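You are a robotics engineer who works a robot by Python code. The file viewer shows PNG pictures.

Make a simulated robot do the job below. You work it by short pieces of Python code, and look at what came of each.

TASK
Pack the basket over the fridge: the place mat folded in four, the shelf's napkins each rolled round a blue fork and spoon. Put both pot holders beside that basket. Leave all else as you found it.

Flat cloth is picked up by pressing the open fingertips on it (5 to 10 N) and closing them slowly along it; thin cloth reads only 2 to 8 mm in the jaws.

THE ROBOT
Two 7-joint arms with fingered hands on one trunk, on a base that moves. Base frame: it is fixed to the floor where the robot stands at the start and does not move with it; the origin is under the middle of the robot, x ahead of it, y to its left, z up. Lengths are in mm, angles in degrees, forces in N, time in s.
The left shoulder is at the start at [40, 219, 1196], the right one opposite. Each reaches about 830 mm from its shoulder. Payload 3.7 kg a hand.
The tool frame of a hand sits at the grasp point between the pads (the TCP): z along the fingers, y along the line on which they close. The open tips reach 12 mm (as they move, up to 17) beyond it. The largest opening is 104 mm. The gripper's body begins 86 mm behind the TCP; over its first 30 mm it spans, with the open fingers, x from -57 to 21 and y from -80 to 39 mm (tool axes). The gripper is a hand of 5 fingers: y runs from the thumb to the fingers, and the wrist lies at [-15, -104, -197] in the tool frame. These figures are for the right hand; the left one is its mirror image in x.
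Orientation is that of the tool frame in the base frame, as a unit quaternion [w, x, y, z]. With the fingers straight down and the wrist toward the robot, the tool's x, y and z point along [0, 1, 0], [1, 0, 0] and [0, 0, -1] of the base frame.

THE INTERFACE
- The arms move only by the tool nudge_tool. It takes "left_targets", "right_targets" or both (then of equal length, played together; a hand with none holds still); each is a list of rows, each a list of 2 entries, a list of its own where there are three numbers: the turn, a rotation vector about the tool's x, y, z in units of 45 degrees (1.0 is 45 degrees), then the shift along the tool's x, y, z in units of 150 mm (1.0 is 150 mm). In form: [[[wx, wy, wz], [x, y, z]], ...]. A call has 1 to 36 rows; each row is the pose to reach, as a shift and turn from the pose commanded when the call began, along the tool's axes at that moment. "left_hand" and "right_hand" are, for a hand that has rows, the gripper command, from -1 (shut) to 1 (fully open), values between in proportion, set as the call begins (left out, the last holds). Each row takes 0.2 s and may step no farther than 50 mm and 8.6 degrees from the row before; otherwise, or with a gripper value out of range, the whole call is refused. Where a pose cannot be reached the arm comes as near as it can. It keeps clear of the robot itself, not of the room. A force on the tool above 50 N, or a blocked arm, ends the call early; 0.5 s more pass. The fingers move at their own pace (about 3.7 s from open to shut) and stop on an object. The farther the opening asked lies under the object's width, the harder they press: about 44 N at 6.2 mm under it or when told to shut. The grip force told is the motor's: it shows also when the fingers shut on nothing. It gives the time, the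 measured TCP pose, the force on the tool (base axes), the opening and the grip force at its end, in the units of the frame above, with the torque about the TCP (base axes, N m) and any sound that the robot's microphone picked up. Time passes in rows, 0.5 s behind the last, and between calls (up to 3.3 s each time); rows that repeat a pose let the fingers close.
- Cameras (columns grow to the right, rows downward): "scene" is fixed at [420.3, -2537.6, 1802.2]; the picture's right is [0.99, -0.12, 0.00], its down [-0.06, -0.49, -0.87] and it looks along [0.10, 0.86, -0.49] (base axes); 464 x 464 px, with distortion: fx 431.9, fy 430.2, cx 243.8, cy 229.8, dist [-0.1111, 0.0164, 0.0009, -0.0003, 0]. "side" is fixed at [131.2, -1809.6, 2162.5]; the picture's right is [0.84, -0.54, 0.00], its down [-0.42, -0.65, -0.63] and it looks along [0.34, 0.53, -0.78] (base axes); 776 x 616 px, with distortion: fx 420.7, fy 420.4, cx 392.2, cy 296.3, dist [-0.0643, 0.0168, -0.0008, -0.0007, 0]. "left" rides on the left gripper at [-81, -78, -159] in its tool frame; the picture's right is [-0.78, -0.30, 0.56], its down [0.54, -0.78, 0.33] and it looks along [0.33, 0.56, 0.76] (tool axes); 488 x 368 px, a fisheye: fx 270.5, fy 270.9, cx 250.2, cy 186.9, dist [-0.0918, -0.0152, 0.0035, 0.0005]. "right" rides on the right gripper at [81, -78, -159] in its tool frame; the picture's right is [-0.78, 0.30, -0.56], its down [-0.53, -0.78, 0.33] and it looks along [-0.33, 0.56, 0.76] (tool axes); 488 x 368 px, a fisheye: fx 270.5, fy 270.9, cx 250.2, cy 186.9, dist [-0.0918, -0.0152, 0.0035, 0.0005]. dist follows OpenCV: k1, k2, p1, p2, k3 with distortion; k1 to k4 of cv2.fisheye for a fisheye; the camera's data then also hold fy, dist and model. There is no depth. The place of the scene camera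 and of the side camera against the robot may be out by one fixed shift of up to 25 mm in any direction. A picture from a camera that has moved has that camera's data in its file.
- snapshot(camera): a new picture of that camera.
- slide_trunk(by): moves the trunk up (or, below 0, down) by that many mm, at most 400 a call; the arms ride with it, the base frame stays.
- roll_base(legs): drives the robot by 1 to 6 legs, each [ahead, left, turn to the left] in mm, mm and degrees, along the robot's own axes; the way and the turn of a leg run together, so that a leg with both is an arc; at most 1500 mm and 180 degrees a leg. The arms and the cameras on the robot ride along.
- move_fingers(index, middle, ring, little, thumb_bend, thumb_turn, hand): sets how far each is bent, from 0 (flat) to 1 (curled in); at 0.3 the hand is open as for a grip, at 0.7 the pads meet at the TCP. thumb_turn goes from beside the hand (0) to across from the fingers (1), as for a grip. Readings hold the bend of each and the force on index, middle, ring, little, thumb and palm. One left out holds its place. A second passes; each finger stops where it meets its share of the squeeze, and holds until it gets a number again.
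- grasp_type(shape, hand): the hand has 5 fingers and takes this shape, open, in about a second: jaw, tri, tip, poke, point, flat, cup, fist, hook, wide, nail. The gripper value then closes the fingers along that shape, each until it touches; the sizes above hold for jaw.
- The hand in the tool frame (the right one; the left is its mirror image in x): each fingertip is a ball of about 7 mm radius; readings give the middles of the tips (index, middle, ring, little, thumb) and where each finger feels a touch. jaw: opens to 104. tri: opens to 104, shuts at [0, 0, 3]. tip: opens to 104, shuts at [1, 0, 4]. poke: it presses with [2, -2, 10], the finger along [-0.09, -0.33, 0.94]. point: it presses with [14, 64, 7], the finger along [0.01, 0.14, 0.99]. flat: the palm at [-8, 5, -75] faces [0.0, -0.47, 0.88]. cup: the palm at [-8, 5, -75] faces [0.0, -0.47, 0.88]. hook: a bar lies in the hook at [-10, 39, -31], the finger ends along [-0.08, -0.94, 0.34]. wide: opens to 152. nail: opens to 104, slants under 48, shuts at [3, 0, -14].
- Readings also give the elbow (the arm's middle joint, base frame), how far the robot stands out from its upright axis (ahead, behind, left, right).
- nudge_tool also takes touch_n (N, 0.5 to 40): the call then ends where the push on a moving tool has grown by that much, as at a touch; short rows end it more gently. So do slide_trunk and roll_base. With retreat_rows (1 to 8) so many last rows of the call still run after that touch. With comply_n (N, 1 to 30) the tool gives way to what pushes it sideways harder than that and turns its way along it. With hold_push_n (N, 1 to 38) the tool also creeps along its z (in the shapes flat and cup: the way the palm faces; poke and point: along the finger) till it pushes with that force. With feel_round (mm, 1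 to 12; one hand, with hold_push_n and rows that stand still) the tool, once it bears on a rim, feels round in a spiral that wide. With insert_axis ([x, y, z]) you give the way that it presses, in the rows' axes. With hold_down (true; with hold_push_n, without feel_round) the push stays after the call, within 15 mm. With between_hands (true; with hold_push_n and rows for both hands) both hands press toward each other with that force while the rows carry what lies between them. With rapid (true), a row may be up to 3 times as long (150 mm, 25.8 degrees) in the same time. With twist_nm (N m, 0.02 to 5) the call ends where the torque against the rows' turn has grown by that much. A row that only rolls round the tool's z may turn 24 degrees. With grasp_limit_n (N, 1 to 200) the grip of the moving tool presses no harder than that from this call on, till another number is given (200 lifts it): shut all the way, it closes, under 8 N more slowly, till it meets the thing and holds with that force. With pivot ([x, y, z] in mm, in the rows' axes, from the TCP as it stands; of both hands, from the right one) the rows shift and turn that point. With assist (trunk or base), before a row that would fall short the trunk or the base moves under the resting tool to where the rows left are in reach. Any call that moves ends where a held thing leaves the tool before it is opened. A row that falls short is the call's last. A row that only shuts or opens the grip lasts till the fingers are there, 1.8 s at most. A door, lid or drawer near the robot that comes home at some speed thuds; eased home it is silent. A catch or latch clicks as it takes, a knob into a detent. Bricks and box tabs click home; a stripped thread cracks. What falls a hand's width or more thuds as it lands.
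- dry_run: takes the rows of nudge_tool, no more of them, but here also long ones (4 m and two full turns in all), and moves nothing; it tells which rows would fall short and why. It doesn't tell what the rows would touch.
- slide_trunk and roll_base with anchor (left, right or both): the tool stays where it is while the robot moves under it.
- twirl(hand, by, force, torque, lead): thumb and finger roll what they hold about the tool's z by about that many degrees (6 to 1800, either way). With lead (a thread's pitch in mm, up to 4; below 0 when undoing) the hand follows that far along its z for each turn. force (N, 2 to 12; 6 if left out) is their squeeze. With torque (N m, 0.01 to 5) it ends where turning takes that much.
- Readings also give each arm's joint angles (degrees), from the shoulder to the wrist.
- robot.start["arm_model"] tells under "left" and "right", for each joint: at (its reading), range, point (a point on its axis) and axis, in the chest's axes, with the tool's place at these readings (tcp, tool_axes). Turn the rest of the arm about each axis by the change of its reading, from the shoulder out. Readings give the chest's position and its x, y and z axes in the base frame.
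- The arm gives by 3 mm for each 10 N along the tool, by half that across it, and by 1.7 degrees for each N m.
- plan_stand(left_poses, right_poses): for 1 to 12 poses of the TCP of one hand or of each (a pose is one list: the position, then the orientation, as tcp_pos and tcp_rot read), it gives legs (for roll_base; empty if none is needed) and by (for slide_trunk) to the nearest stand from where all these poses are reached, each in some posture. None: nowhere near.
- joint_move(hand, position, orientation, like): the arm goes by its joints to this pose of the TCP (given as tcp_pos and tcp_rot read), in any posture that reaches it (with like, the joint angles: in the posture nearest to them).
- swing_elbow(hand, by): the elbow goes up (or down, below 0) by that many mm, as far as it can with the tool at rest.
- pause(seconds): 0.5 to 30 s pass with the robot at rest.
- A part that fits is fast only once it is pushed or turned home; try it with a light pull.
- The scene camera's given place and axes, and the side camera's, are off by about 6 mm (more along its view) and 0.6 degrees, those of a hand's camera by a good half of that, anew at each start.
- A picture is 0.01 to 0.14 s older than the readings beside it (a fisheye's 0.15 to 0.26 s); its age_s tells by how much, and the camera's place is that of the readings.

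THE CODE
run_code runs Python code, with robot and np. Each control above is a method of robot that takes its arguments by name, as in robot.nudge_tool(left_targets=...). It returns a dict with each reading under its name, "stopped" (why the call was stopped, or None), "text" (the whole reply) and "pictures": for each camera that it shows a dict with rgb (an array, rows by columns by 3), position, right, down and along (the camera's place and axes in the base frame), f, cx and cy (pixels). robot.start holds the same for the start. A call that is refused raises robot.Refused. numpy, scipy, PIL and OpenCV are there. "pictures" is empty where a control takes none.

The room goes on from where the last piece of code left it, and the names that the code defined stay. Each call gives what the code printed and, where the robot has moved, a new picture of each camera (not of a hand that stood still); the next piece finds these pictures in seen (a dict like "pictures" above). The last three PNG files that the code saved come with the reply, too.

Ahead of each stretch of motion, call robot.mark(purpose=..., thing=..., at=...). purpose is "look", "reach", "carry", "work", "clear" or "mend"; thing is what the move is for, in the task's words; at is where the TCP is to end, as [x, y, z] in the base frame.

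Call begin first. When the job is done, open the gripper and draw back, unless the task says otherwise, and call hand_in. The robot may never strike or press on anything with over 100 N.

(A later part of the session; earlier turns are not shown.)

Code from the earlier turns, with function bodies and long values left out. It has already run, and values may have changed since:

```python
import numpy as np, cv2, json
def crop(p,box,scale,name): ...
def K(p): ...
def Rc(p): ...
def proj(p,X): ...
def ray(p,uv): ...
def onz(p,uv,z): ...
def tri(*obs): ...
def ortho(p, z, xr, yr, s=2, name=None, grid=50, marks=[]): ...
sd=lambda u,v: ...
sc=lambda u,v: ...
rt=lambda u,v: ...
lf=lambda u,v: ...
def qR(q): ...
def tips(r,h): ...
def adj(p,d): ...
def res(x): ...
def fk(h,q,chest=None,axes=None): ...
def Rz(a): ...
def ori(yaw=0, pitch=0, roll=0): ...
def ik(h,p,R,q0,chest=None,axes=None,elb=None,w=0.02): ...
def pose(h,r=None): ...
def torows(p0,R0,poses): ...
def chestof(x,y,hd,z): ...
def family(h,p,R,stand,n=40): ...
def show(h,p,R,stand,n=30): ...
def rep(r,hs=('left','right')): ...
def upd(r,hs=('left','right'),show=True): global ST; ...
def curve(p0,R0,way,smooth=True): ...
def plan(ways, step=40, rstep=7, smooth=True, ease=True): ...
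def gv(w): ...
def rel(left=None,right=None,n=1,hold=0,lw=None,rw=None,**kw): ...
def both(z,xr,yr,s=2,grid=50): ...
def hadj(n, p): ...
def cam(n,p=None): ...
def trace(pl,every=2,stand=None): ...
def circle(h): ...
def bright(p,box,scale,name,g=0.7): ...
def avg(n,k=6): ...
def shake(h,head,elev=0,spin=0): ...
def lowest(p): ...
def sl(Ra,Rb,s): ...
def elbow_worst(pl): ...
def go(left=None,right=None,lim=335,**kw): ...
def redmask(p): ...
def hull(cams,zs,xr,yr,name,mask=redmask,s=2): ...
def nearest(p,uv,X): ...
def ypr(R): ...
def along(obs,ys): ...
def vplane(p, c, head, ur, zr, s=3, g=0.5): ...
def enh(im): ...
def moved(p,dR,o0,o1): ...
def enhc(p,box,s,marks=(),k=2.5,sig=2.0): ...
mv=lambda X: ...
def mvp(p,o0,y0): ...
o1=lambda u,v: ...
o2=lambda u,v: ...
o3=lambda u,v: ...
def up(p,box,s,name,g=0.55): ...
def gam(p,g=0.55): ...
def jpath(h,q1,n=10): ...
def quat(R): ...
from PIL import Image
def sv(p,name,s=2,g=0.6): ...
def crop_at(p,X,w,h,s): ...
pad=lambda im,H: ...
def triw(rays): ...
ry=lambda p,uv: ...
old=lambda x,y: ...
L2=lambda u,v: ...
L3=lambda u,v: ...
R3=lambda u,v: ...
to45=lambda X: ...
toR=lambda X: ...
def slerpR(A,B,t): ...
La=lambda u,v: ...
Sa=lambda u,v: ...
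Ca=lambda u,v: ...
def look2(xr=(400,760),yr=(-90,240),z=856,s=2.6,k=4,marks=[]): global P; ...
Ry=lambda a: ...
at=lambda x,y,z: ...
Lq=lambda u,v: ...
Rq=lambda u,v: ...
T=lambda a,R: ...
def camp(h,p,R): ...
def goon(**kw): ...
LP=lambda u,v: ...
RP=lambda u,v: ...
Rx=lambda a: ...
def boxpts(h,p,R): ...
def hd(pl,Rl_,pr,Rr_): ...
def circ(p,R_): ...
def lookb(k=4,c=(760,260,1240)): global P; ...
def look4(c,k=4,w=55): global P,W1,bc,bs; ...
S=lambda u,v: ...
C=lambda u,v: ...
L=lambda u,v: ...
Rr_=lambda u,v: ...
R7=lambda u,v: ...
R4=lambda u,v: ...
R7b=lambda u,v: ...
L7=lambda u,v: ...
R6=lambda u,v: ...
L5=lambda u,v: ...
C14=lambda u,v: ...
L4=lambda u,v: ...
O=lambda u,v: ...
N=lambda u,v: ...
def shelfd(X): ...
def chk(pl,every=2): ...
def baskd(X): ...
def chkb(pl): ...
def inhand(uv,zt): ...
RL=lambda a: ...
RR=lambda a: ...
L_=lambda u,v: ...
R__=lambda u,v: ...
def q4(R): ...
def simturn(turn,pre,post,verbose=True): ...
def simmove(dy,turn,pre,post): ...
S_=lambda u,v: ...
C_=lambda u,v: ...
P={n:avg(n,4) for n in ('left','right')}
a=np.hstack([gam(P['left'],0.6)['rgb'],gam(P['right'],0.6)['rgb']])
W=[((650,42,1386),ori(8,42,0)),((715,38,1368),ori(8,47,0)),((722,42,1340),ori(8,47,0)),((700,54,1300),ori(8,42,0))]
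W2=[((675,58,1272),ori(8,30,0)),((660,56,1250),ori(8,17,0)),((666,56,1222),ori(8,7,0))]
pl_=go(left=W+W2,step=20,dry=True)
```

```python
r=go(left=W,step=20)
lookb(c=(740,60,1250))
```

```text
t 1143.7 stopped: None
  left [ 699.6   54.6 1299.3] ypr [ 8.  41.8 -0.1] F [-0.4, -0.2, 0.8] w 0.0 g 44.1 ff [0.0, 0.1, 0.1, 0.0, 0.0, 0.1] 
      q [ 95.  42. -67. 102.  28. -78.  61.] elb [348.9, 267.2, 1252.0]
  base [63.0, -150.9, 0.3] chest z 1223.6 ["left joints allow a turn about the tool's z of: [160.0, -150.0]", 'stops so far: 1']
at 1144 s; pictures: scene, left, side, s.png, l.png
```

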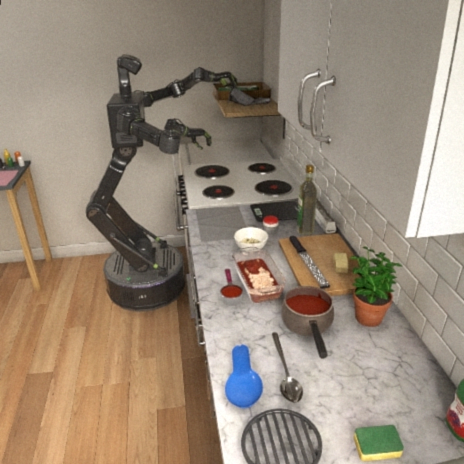

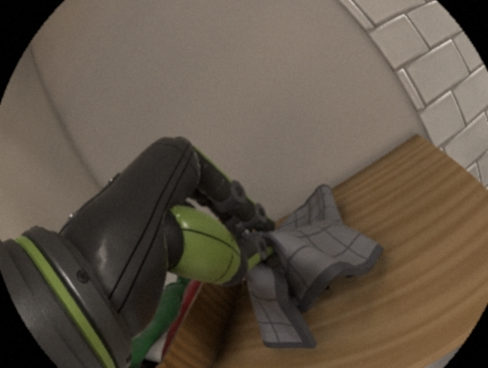

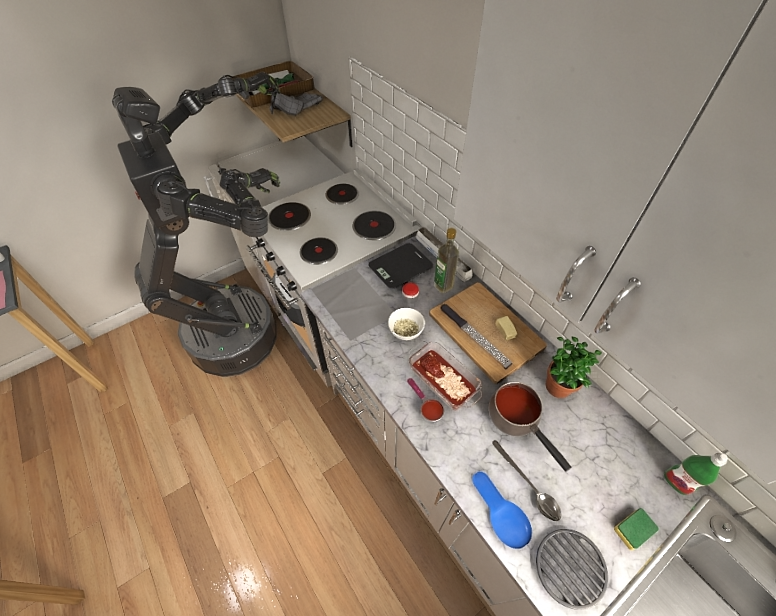

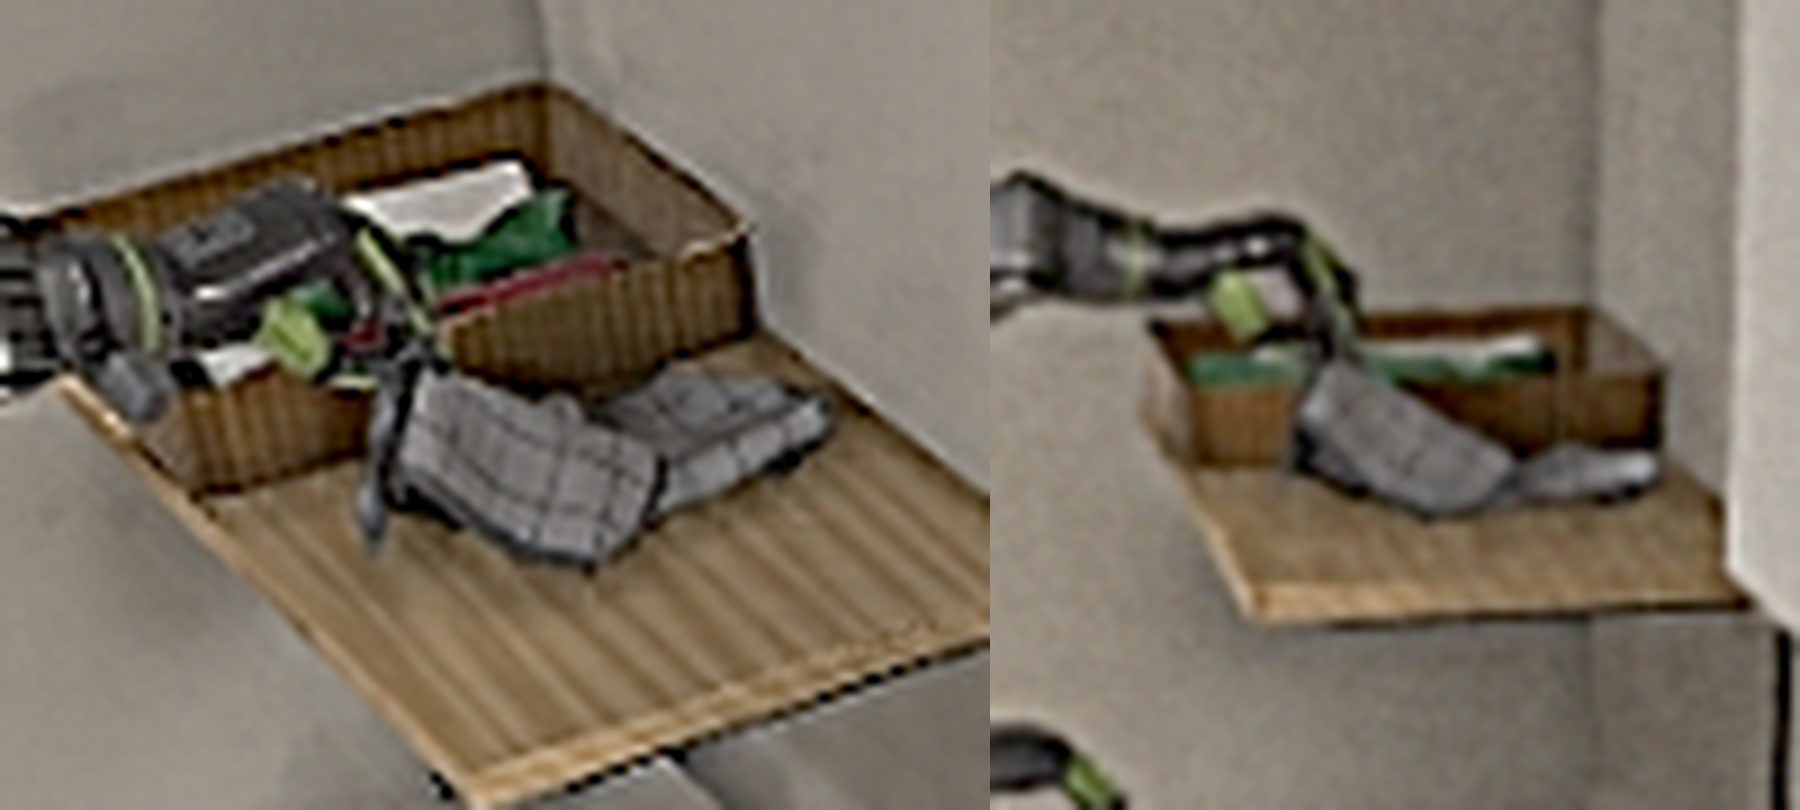

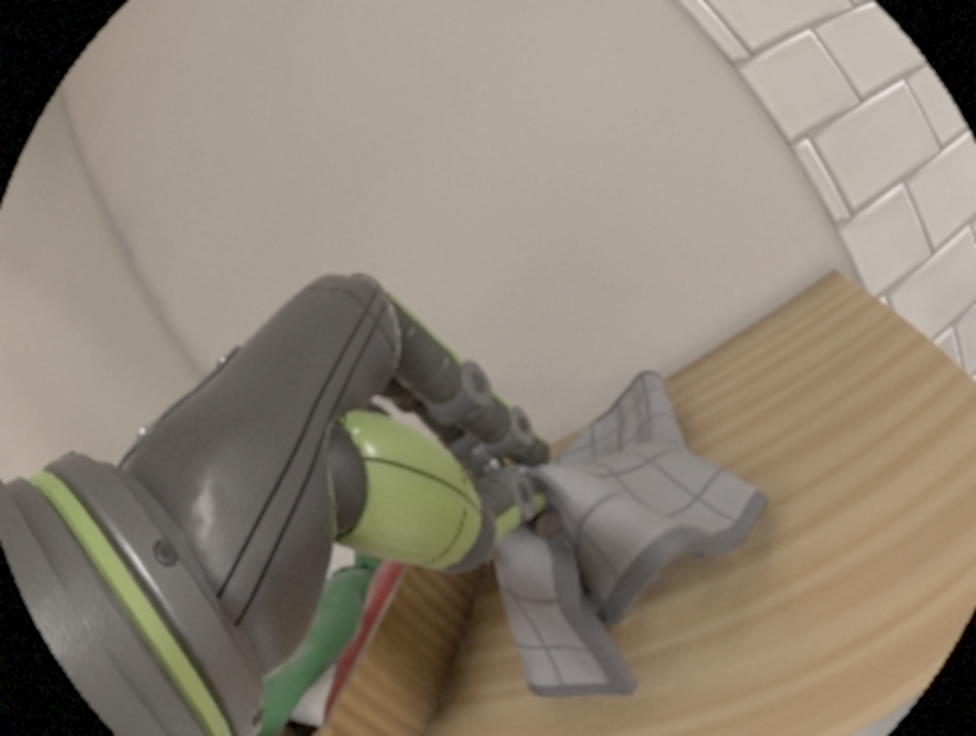

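```python
W2=[((680,72,1288),ori(8,30,0)),((666,62,1256),ori(8,17,0)),((668,46,1222),ori(8,7,0))]
r=go(left=W2,step=14,rstep=5)
lookb(c=(740,60,1250))
a=ortho(gam(P['left'],0.6),1200,(580,860),(-70,210),2.8,grid=20); b=ortho(gam(P['side'],0.7),1200,(580,860),(-70,210),2.8,grid=20)
Image.fromarray(np.hstack([enh(a),enh(b)])).save('o.png')
```

```text
t 1146.7 stopped: None
  left [ 668.6   45.8 1222.2] ypr [7.9 7.2 0.2] F [-0.7, -0.2, 1.0] w 0.0 g 43.9 ff [0.1, 0.0, 0.0, 0.1, 0.0, 0.0] 
      q [ 96.  35. -64.  87.  56. -94.  50.] elb [369.0, 235.8, 1262.1]
  base [63.0, -150.9, 0.3] chest z 1223.6 ["left joints allow a turn about the tool's z of: [100.0, -100.0]", 'stops so far: 1']
at 1147 s; pictures: scene, left, side, s.png, l.png, o.png
```

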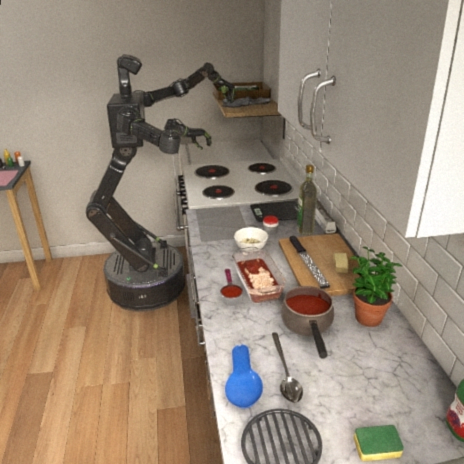

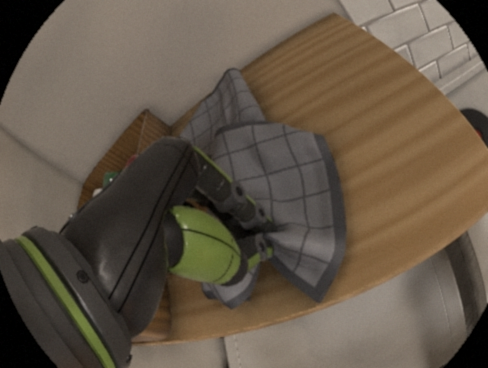

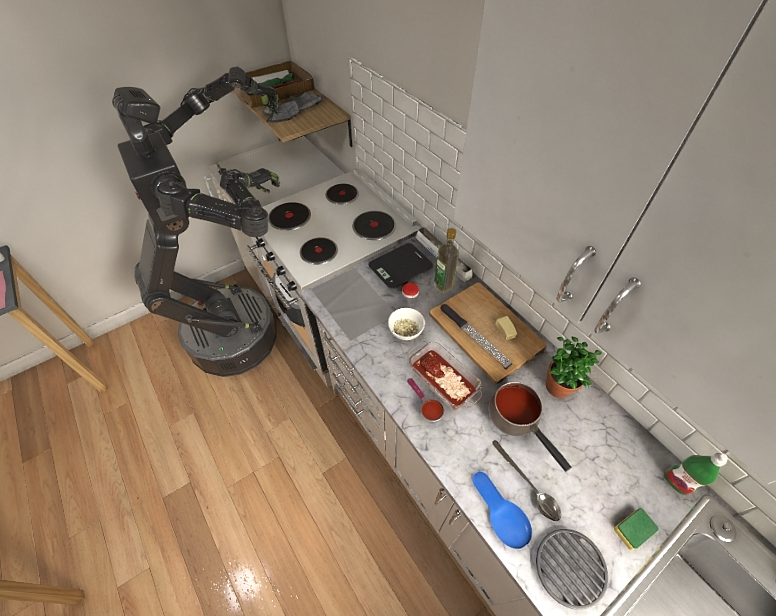

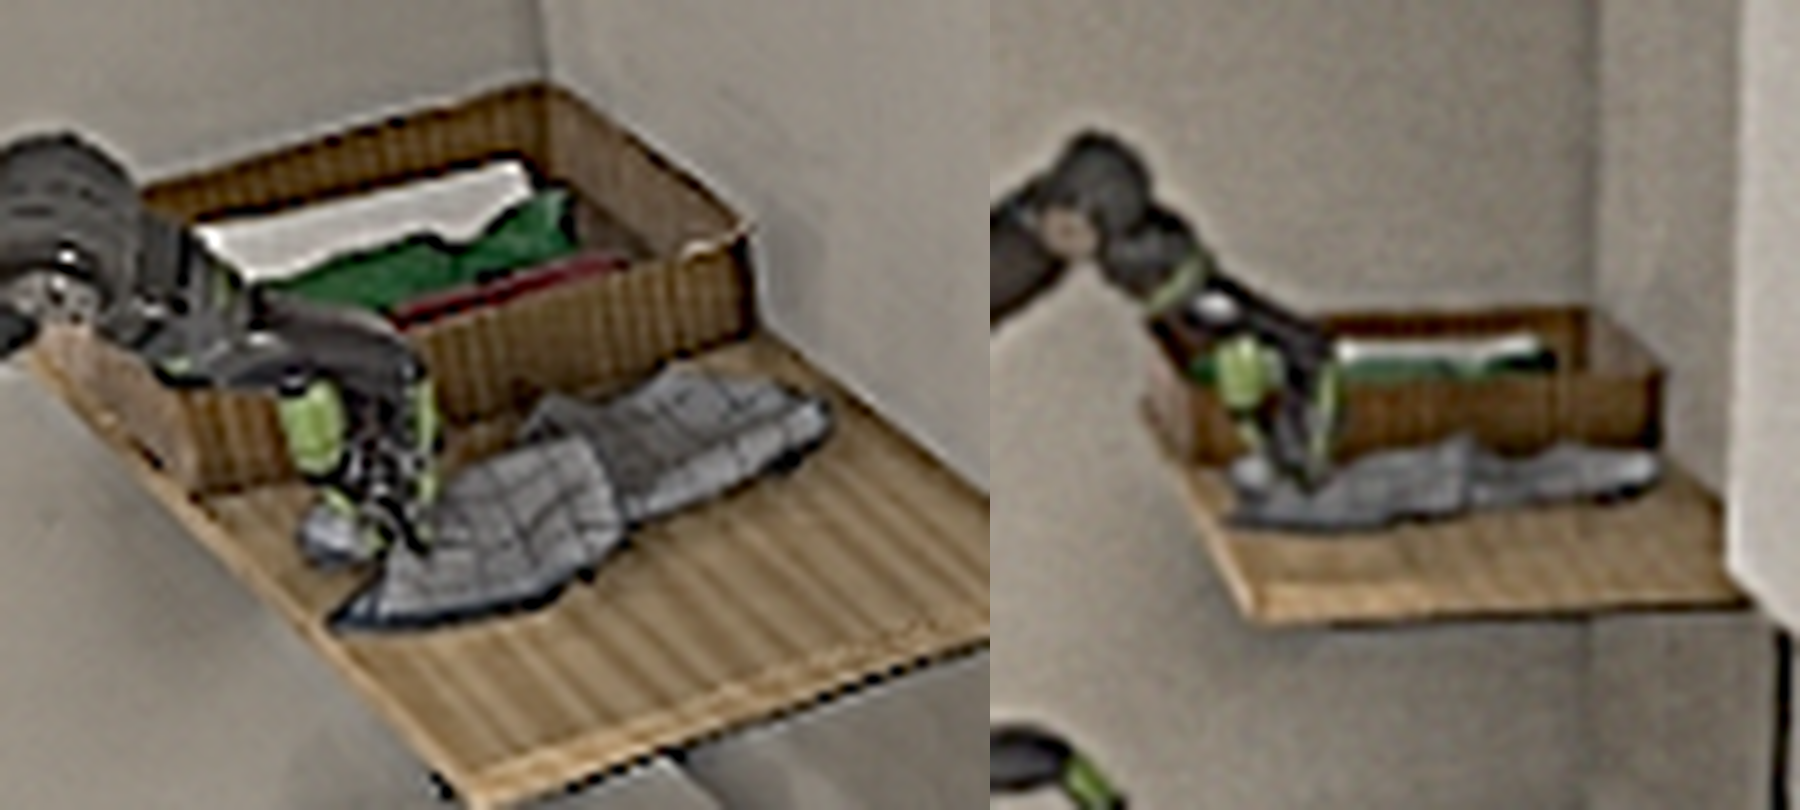

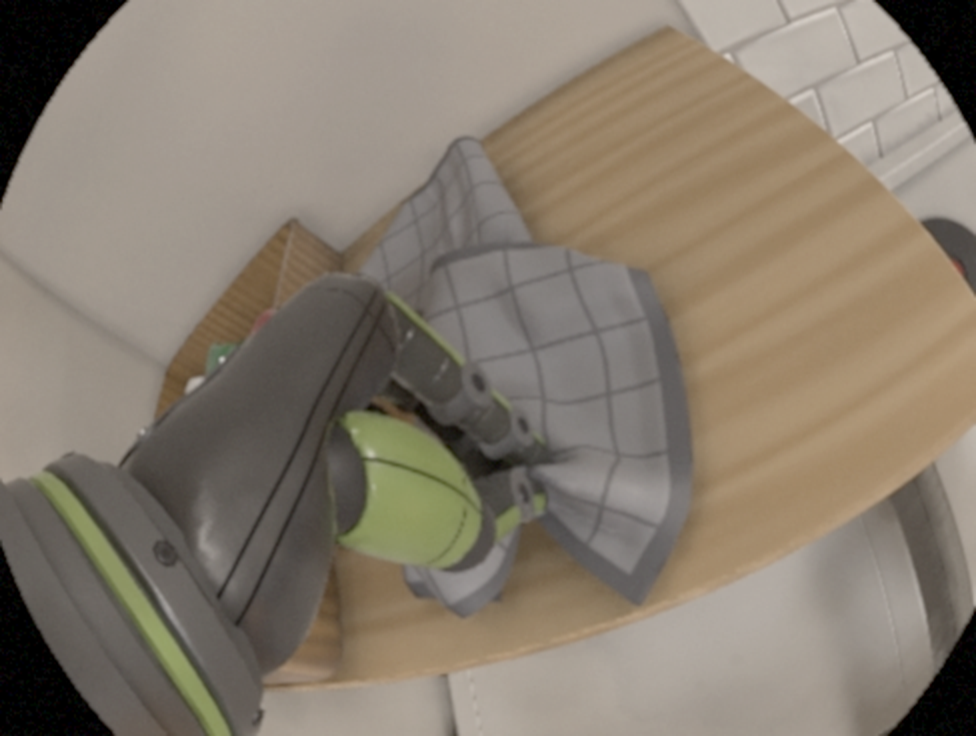

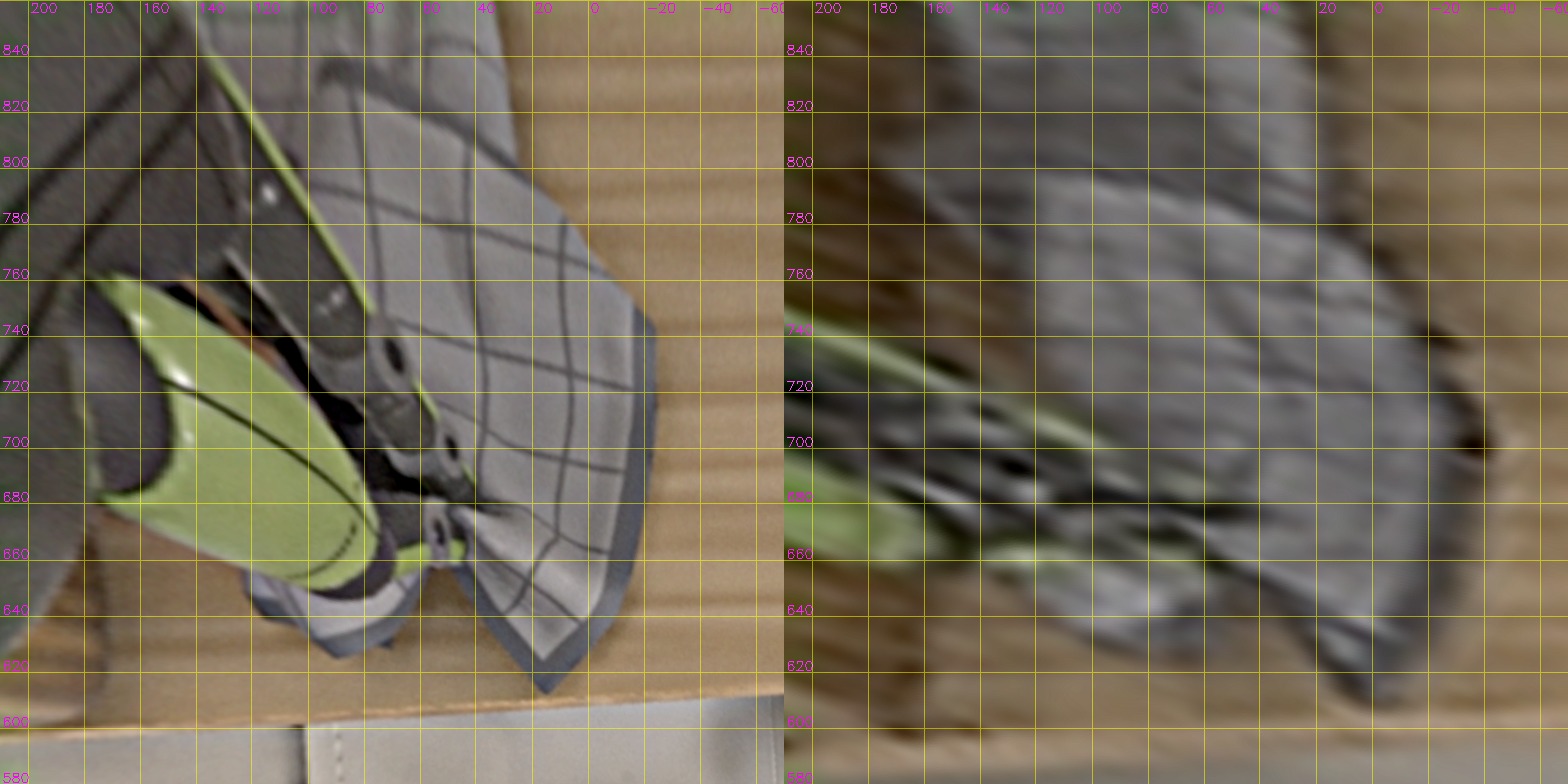

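```python
W=[((667,62,1246),ori(8,8,0)),((665,100,1252),ori(6,9,0)),((667,90,1228),ori(6,7,0))]
pl_=go(left=W,step=12,dry=True); chkb(pl_)
r=go(left=W,step=12)
r=go(left=[((668,83,1214),ori(6,5,0)),((668,81,1208),ori(6,4,0))],step=6,touch_n=3)
lookb(c=(740,60,1250))
a=ortho(gam(P['left'],0.6),1200,(580,860),(-70,210),2.8,grid=20); b=ortho(gam(P['side'],0.7),1200,(580,860),(-70,210),2.8,grid=20)
Image.fromarray(np.hstack([enh(a),enh(b)])).save('o.png')
```

```text
9 rows: every row is in reach
[(55, 122, 235), (66, 127, 236), (66, 130, 240), (56, 131, 247), (46, 131, 254), (37, 132, 261), (32, 126, 263), (33, 120, 261), (36, 117, 260)]
t 1148.8 stopped: None
  left [ 666.9   90.8 1228. ] ypr [6.2 7.1 0.2] F [-0.3, -0.2, 0.8] w 0.0 g 43.9 ff [0.0, 0.0, 0.0, 0.0, 0.0, 0.0] 
      q [ 95.  41. -62.  87.  58. -91.  44.] elb [352.0, 263.0, 1259.9]
  base [63.0, -150.9, 0.3] chest z 1227.6 ["left joints allow a turn about the tool's z of: [100.0, -100.0]", 'stops so far: 1']
t 1150.6 stopped: stopped in row 5 (left hand): the force on the tool changed by as much as was asked; the commanded pose now lies on the row's line, as far along as the tool got
  left [ 667.8   81.3 1212.2] ypr [5.7 4.5 0.1] F [-1.0, -0.1, 2.9] w 0.0 g 44.4 ff [0.1, 0.1, 0.0, 0.1, 0.0, 0.1] 
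      q [ 94.  39. -62.  86.  59. -92.  44.] elb [357.0, 256.0, 1255.0]
  base [63.0, -150.9, 0.3] chest z 1227.8 ["left joints allow a turn about the tool's z of: [90.0, -100.0]", 'stops so far: 1', "stopped in row 5 (left hand): the force on the tool changed by as much as was asked; the commanded pose now lies on the row's line, as far along as the tool got"]
at 1151 s; pictures: scene, left, side, s.png, l.png, o.png
```

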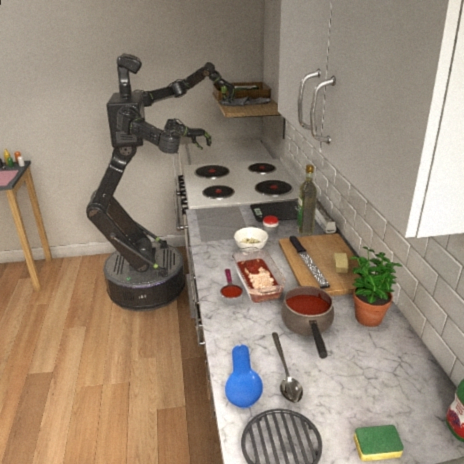

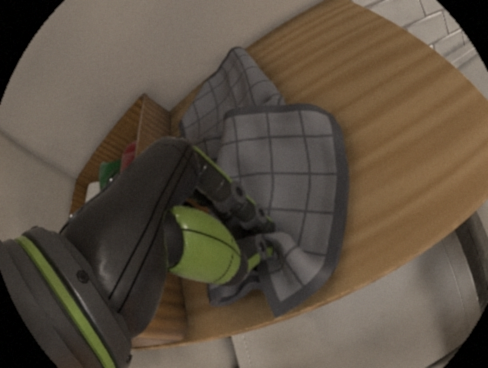

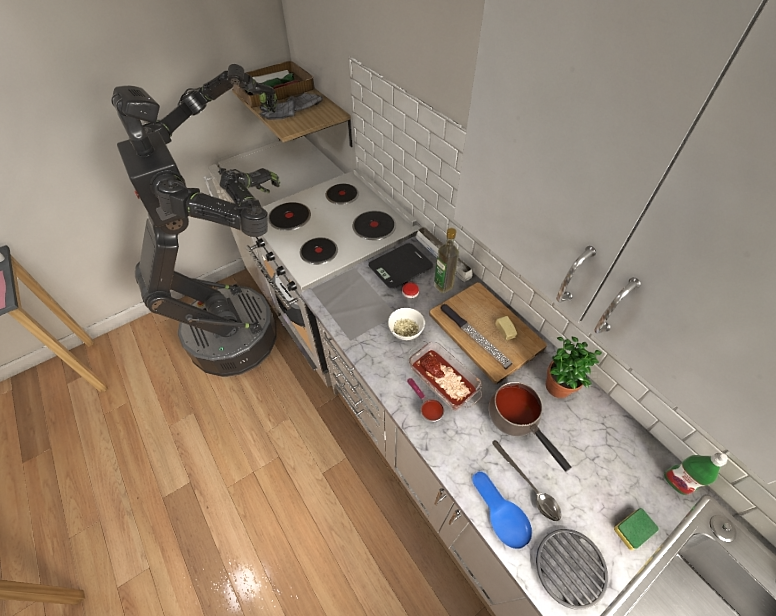

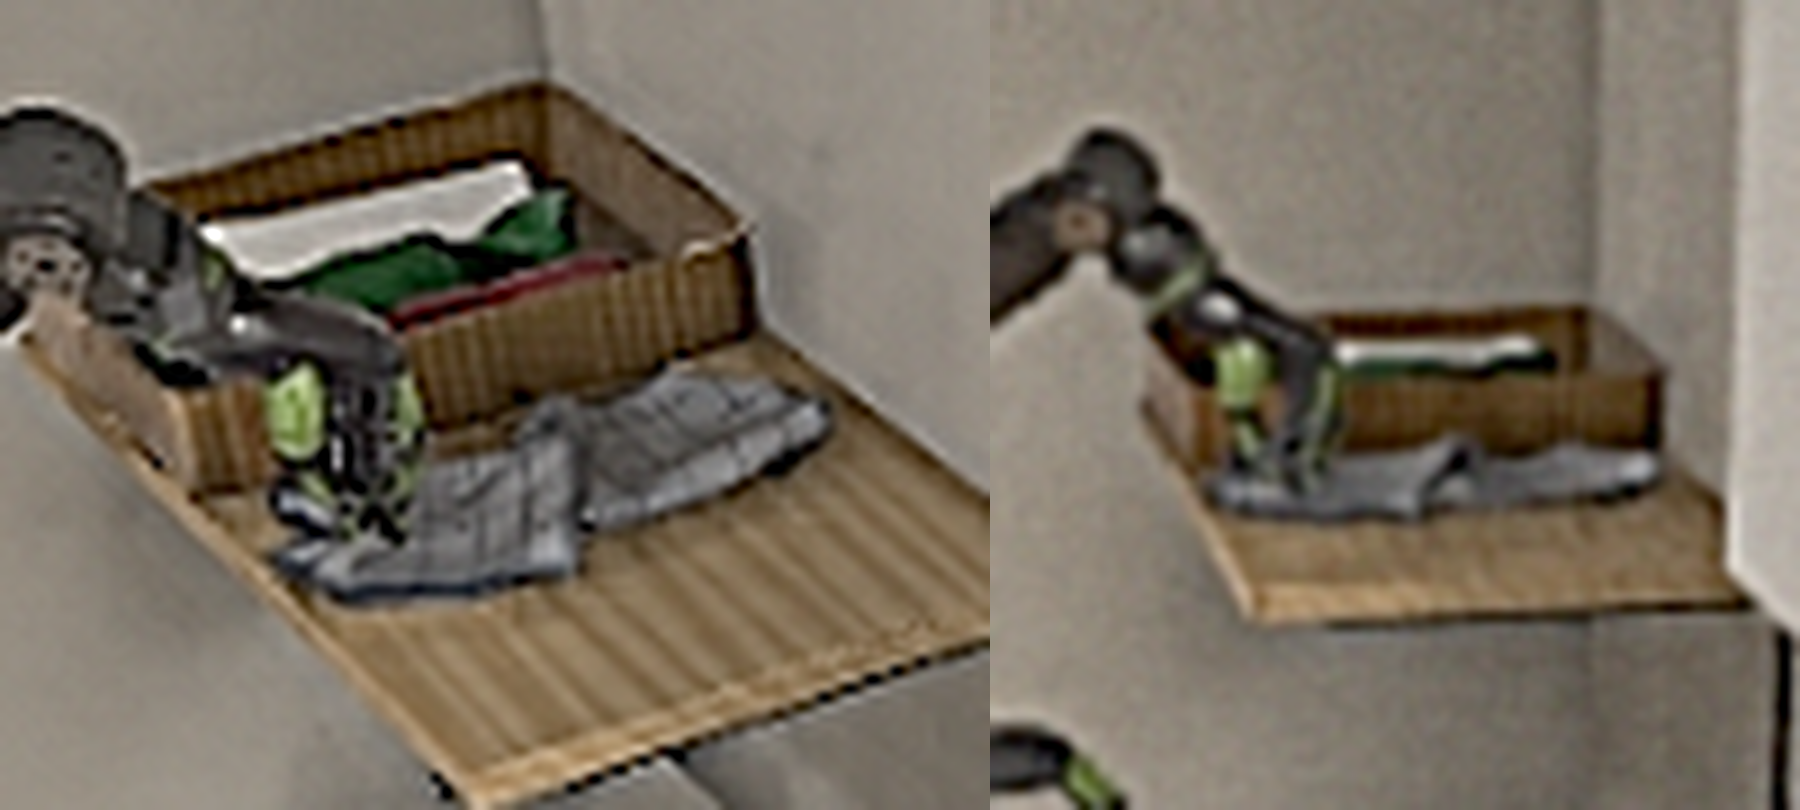

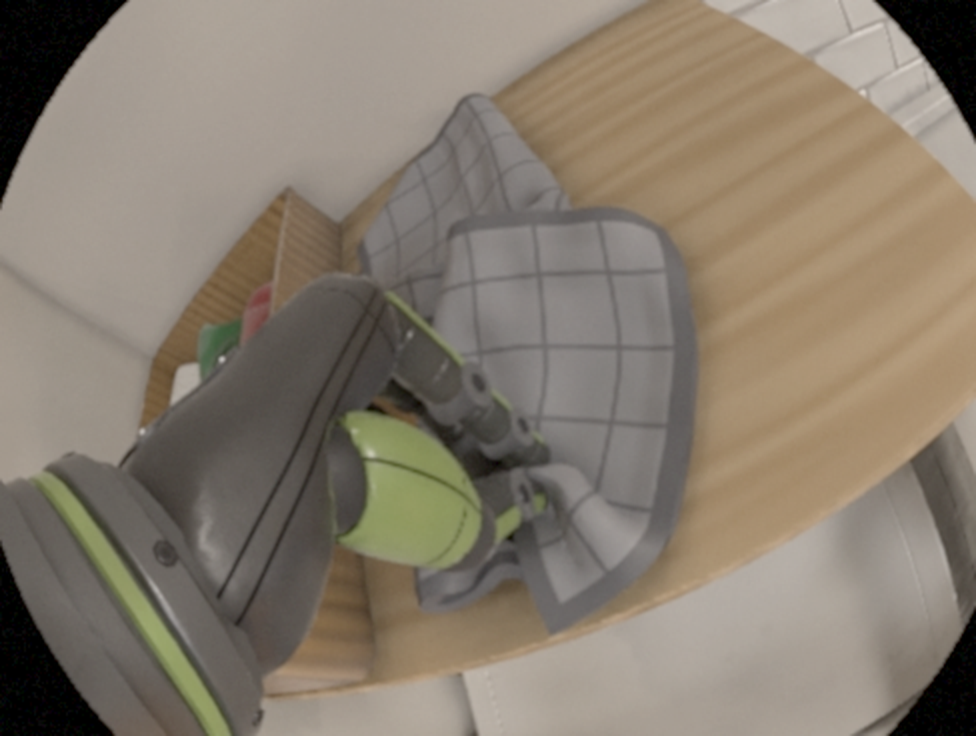

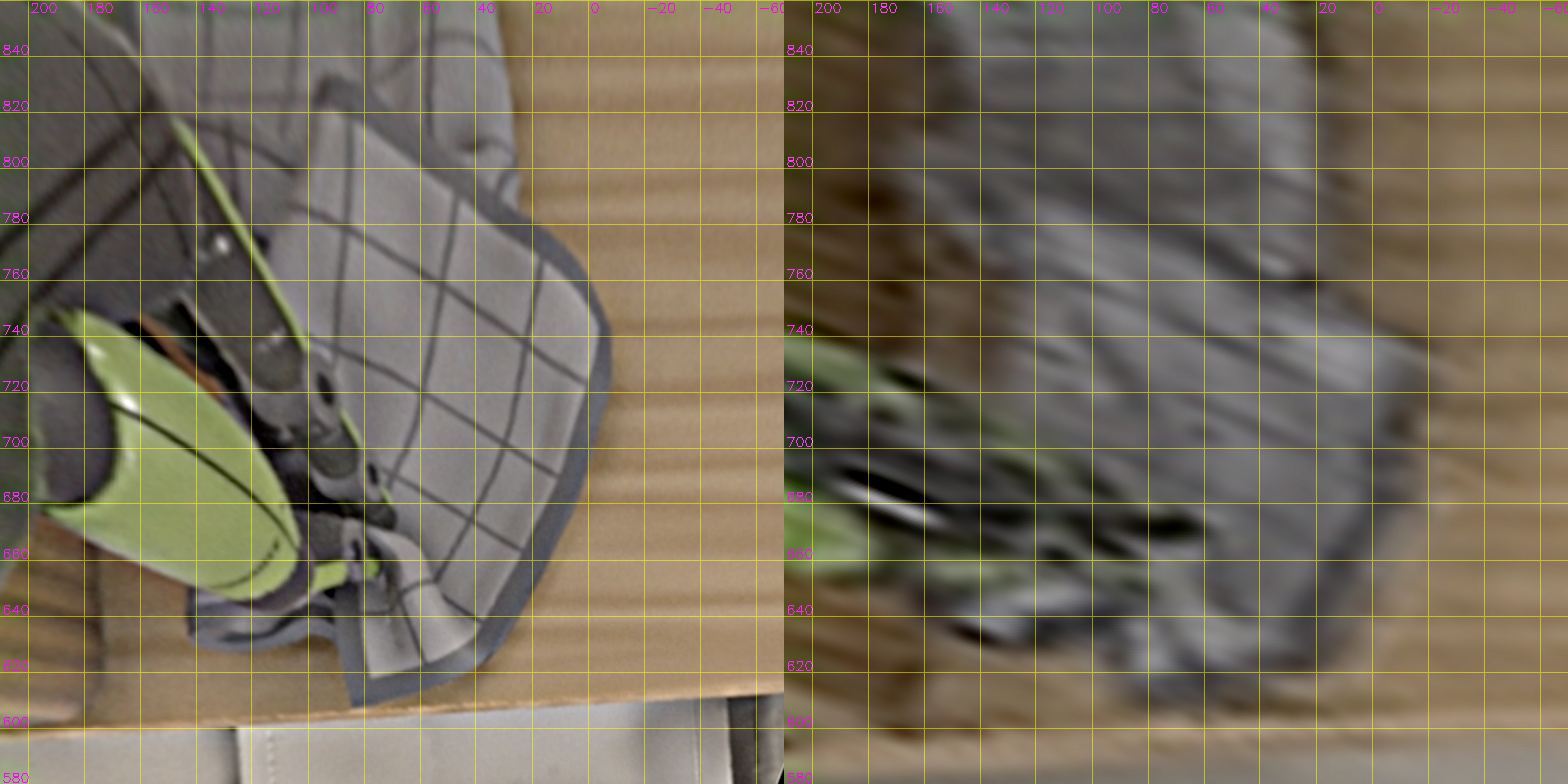

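```python
robot.mark(purpose='clear',thing='pot holder',at=[640,40,1310])
r=rel(left=(12,4,1),n=4,hold=2,lw=36)
r=go(left=[((680,84,1236),ori(6,7,0)),((668,55,1290),ori(8,22,0))],step=18)
lookb(c=(740,60,1250))
a=ortho(gam(P['left'],0.6),1203,(580,960),(-70,230),2.4,grid=20); b=ortho(gam(P['side'],0.7),1203,(580,960),(-70,230),2.4,grid=20)
Image.fromarray(np.hstack([enh(a),enh(b)])).save('o.png')
```

```text
t 1152.2 stopped: None
  left [ 680.5   85.9 1212.4] ypr [5.7 4.5 0.1] F [-0.6, -0.5, 0.8] w 27.4 g 5.3 ff [0.0, 0.0, 0.1, 0.0, 0.1, 0.0] 
      q [ 94.  38. -62.  82.  59. -90.  42.] elb [360.9, 251.0, 1256.1]
  base [63.0, -150.9, 0.3] chest z 1227.4 ["left joints allow a turn about the tool's z of: [90.0, -100.0]", 'stops so far: 1']
t 1153.6 stopped: stopped in row 4 (left hand): the held thing left the tool; the commanded pose is now the measured one
  left [ 676.2   74.  1263.3] ypr [ 7.2 14.1 -0.2] F [-0.3, -0.1, 0.3] w 33.3 g 0.0 ff [0.1, 0.0, 0.0, 0.0, 0.0, 0.0] 
      q [ 97.  38. -61.  88.  53. -90.  46.] elb [358.0, 252.1, 1269.1]
  base [63.0, -150.9, 0.3] chest z 1227.4 ["left joints allow a turn about the tool's z of: [100.0, -100.0]", 'stops so far: 1', 'stopped in row 4 (left hand): the held thing left the tool; the commanded pose is now the measured one']
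at 1154 s; pictures: scene, left, side, s.png, l.png, o.png
```

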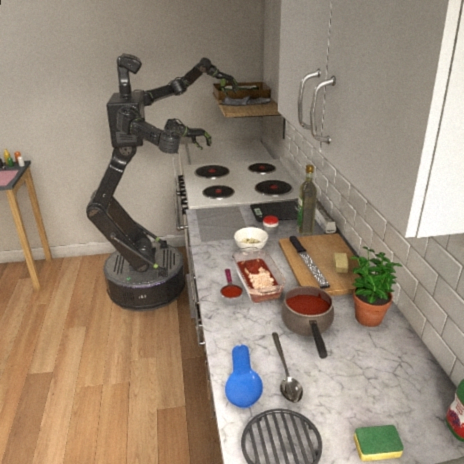

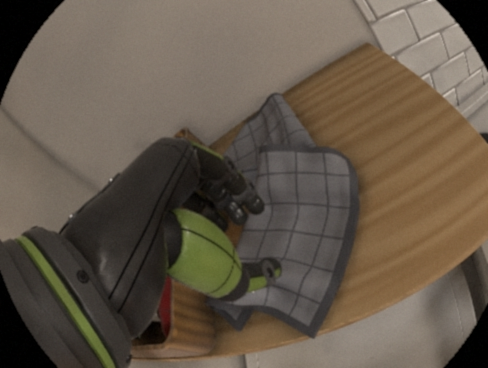

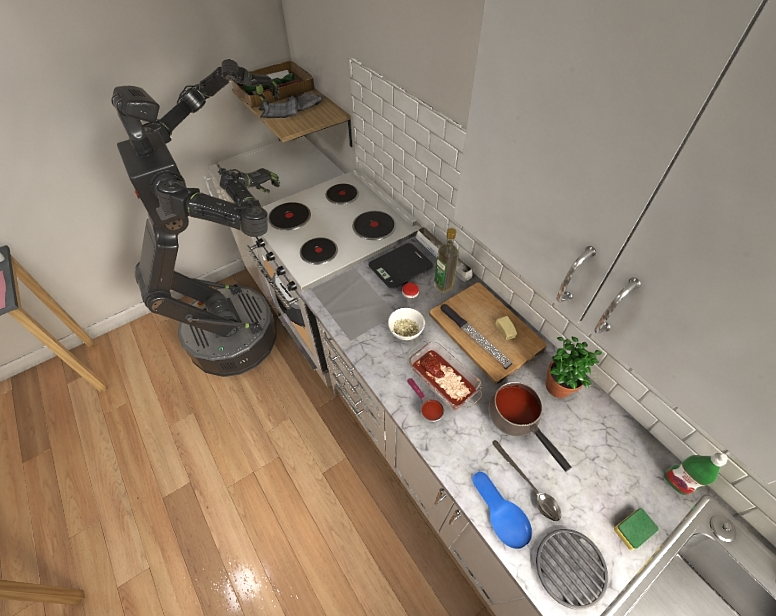

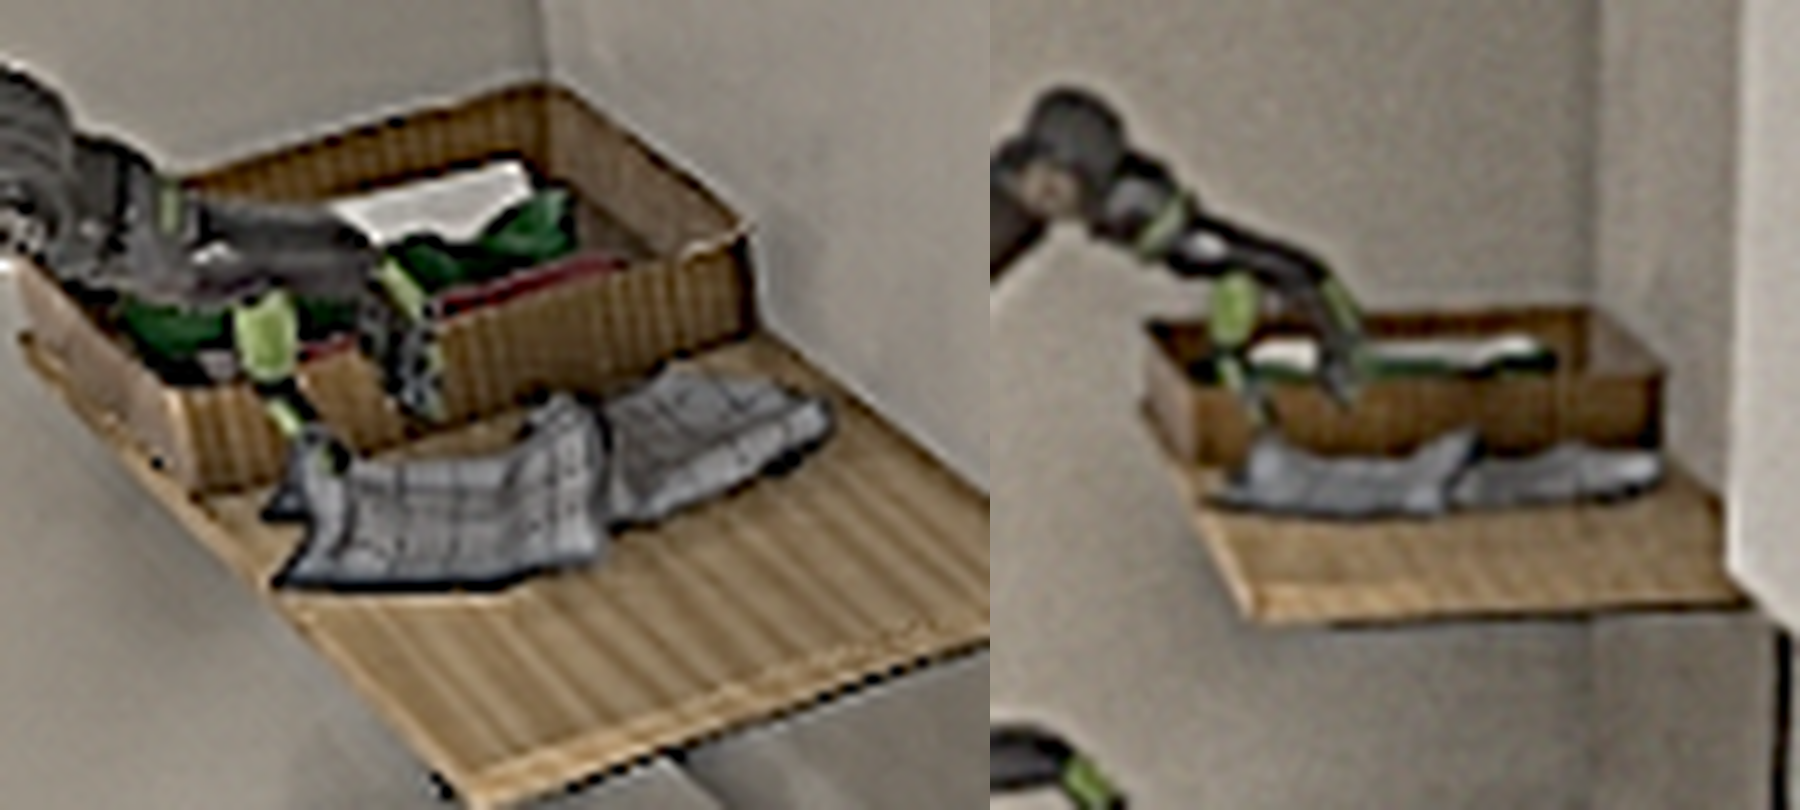

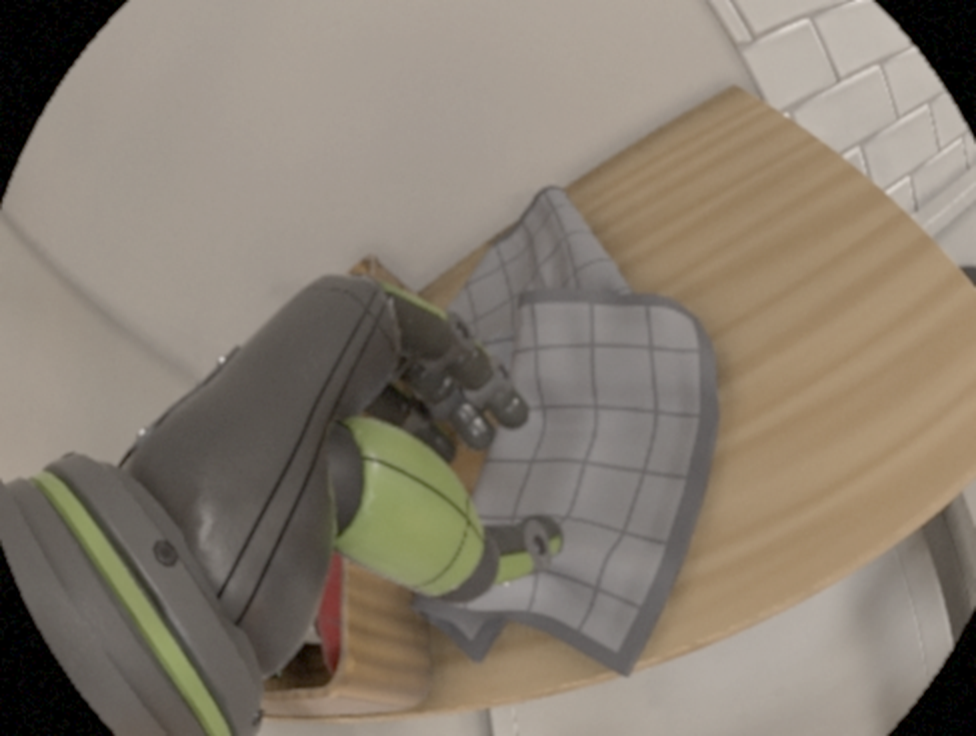

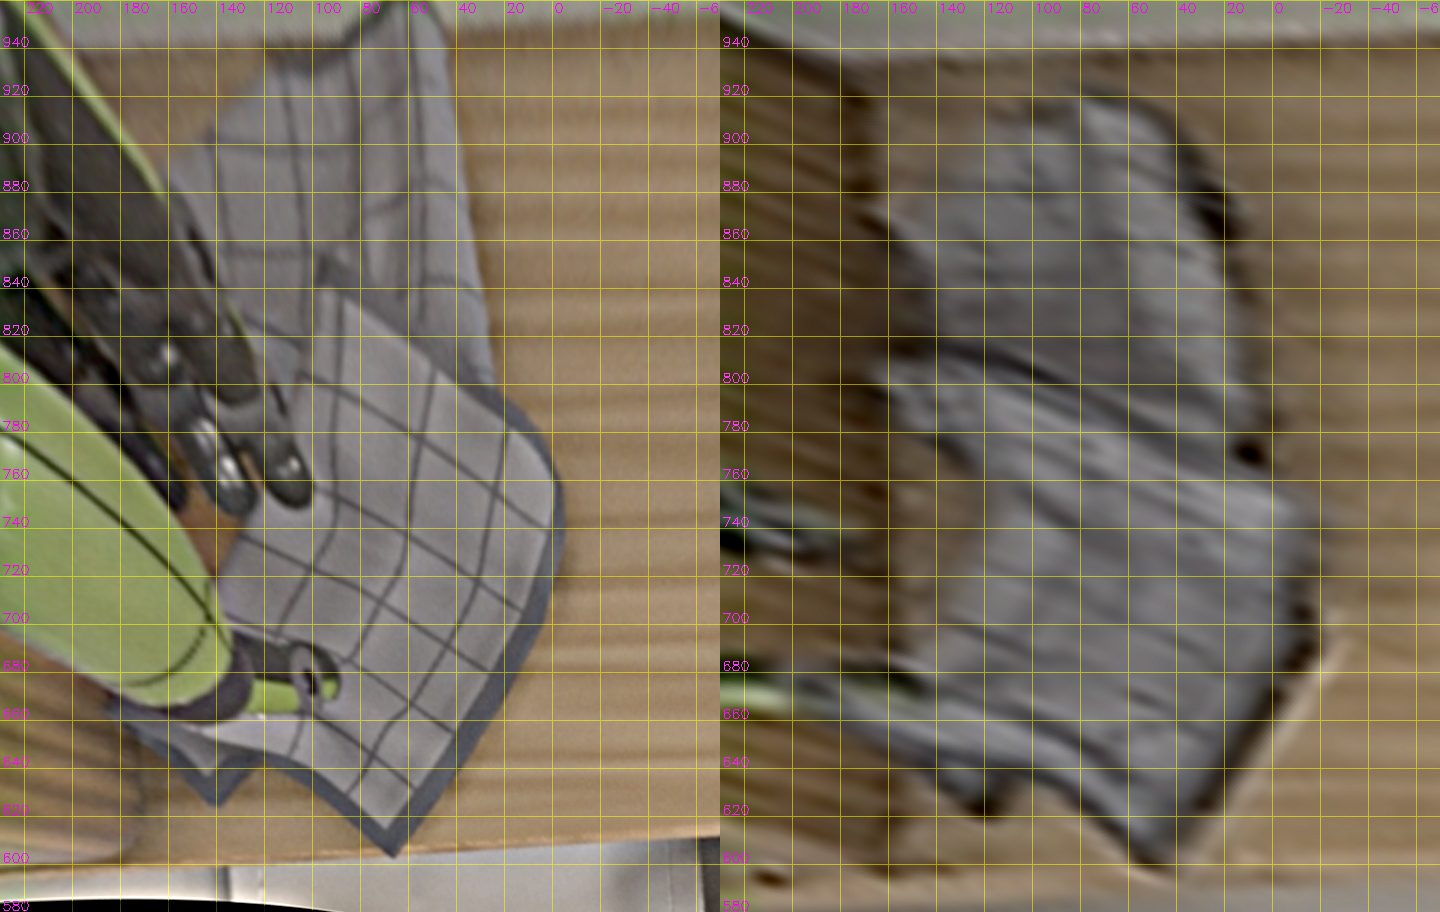

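```python
print(pose('left')); print(pose('right'))
lookb(c=(740,160,1240))
```

```text
(array([ 676.2,   74. , 1263.3]), array([[-0.1,  1. ,  0.2],
       [ 1. ,  0.1,  0. ],
       [-0. ,  0.2, -1. ]]))
(array([ 491.8, -245. , 1039.7]), array([[-0.3,  0.9,  0.4],
       [ 1. ,  0.2,  0.1],
       [ 0. ,  0.4, -0.9]]))
at 1154 s; pictures: s.png, l.png
```

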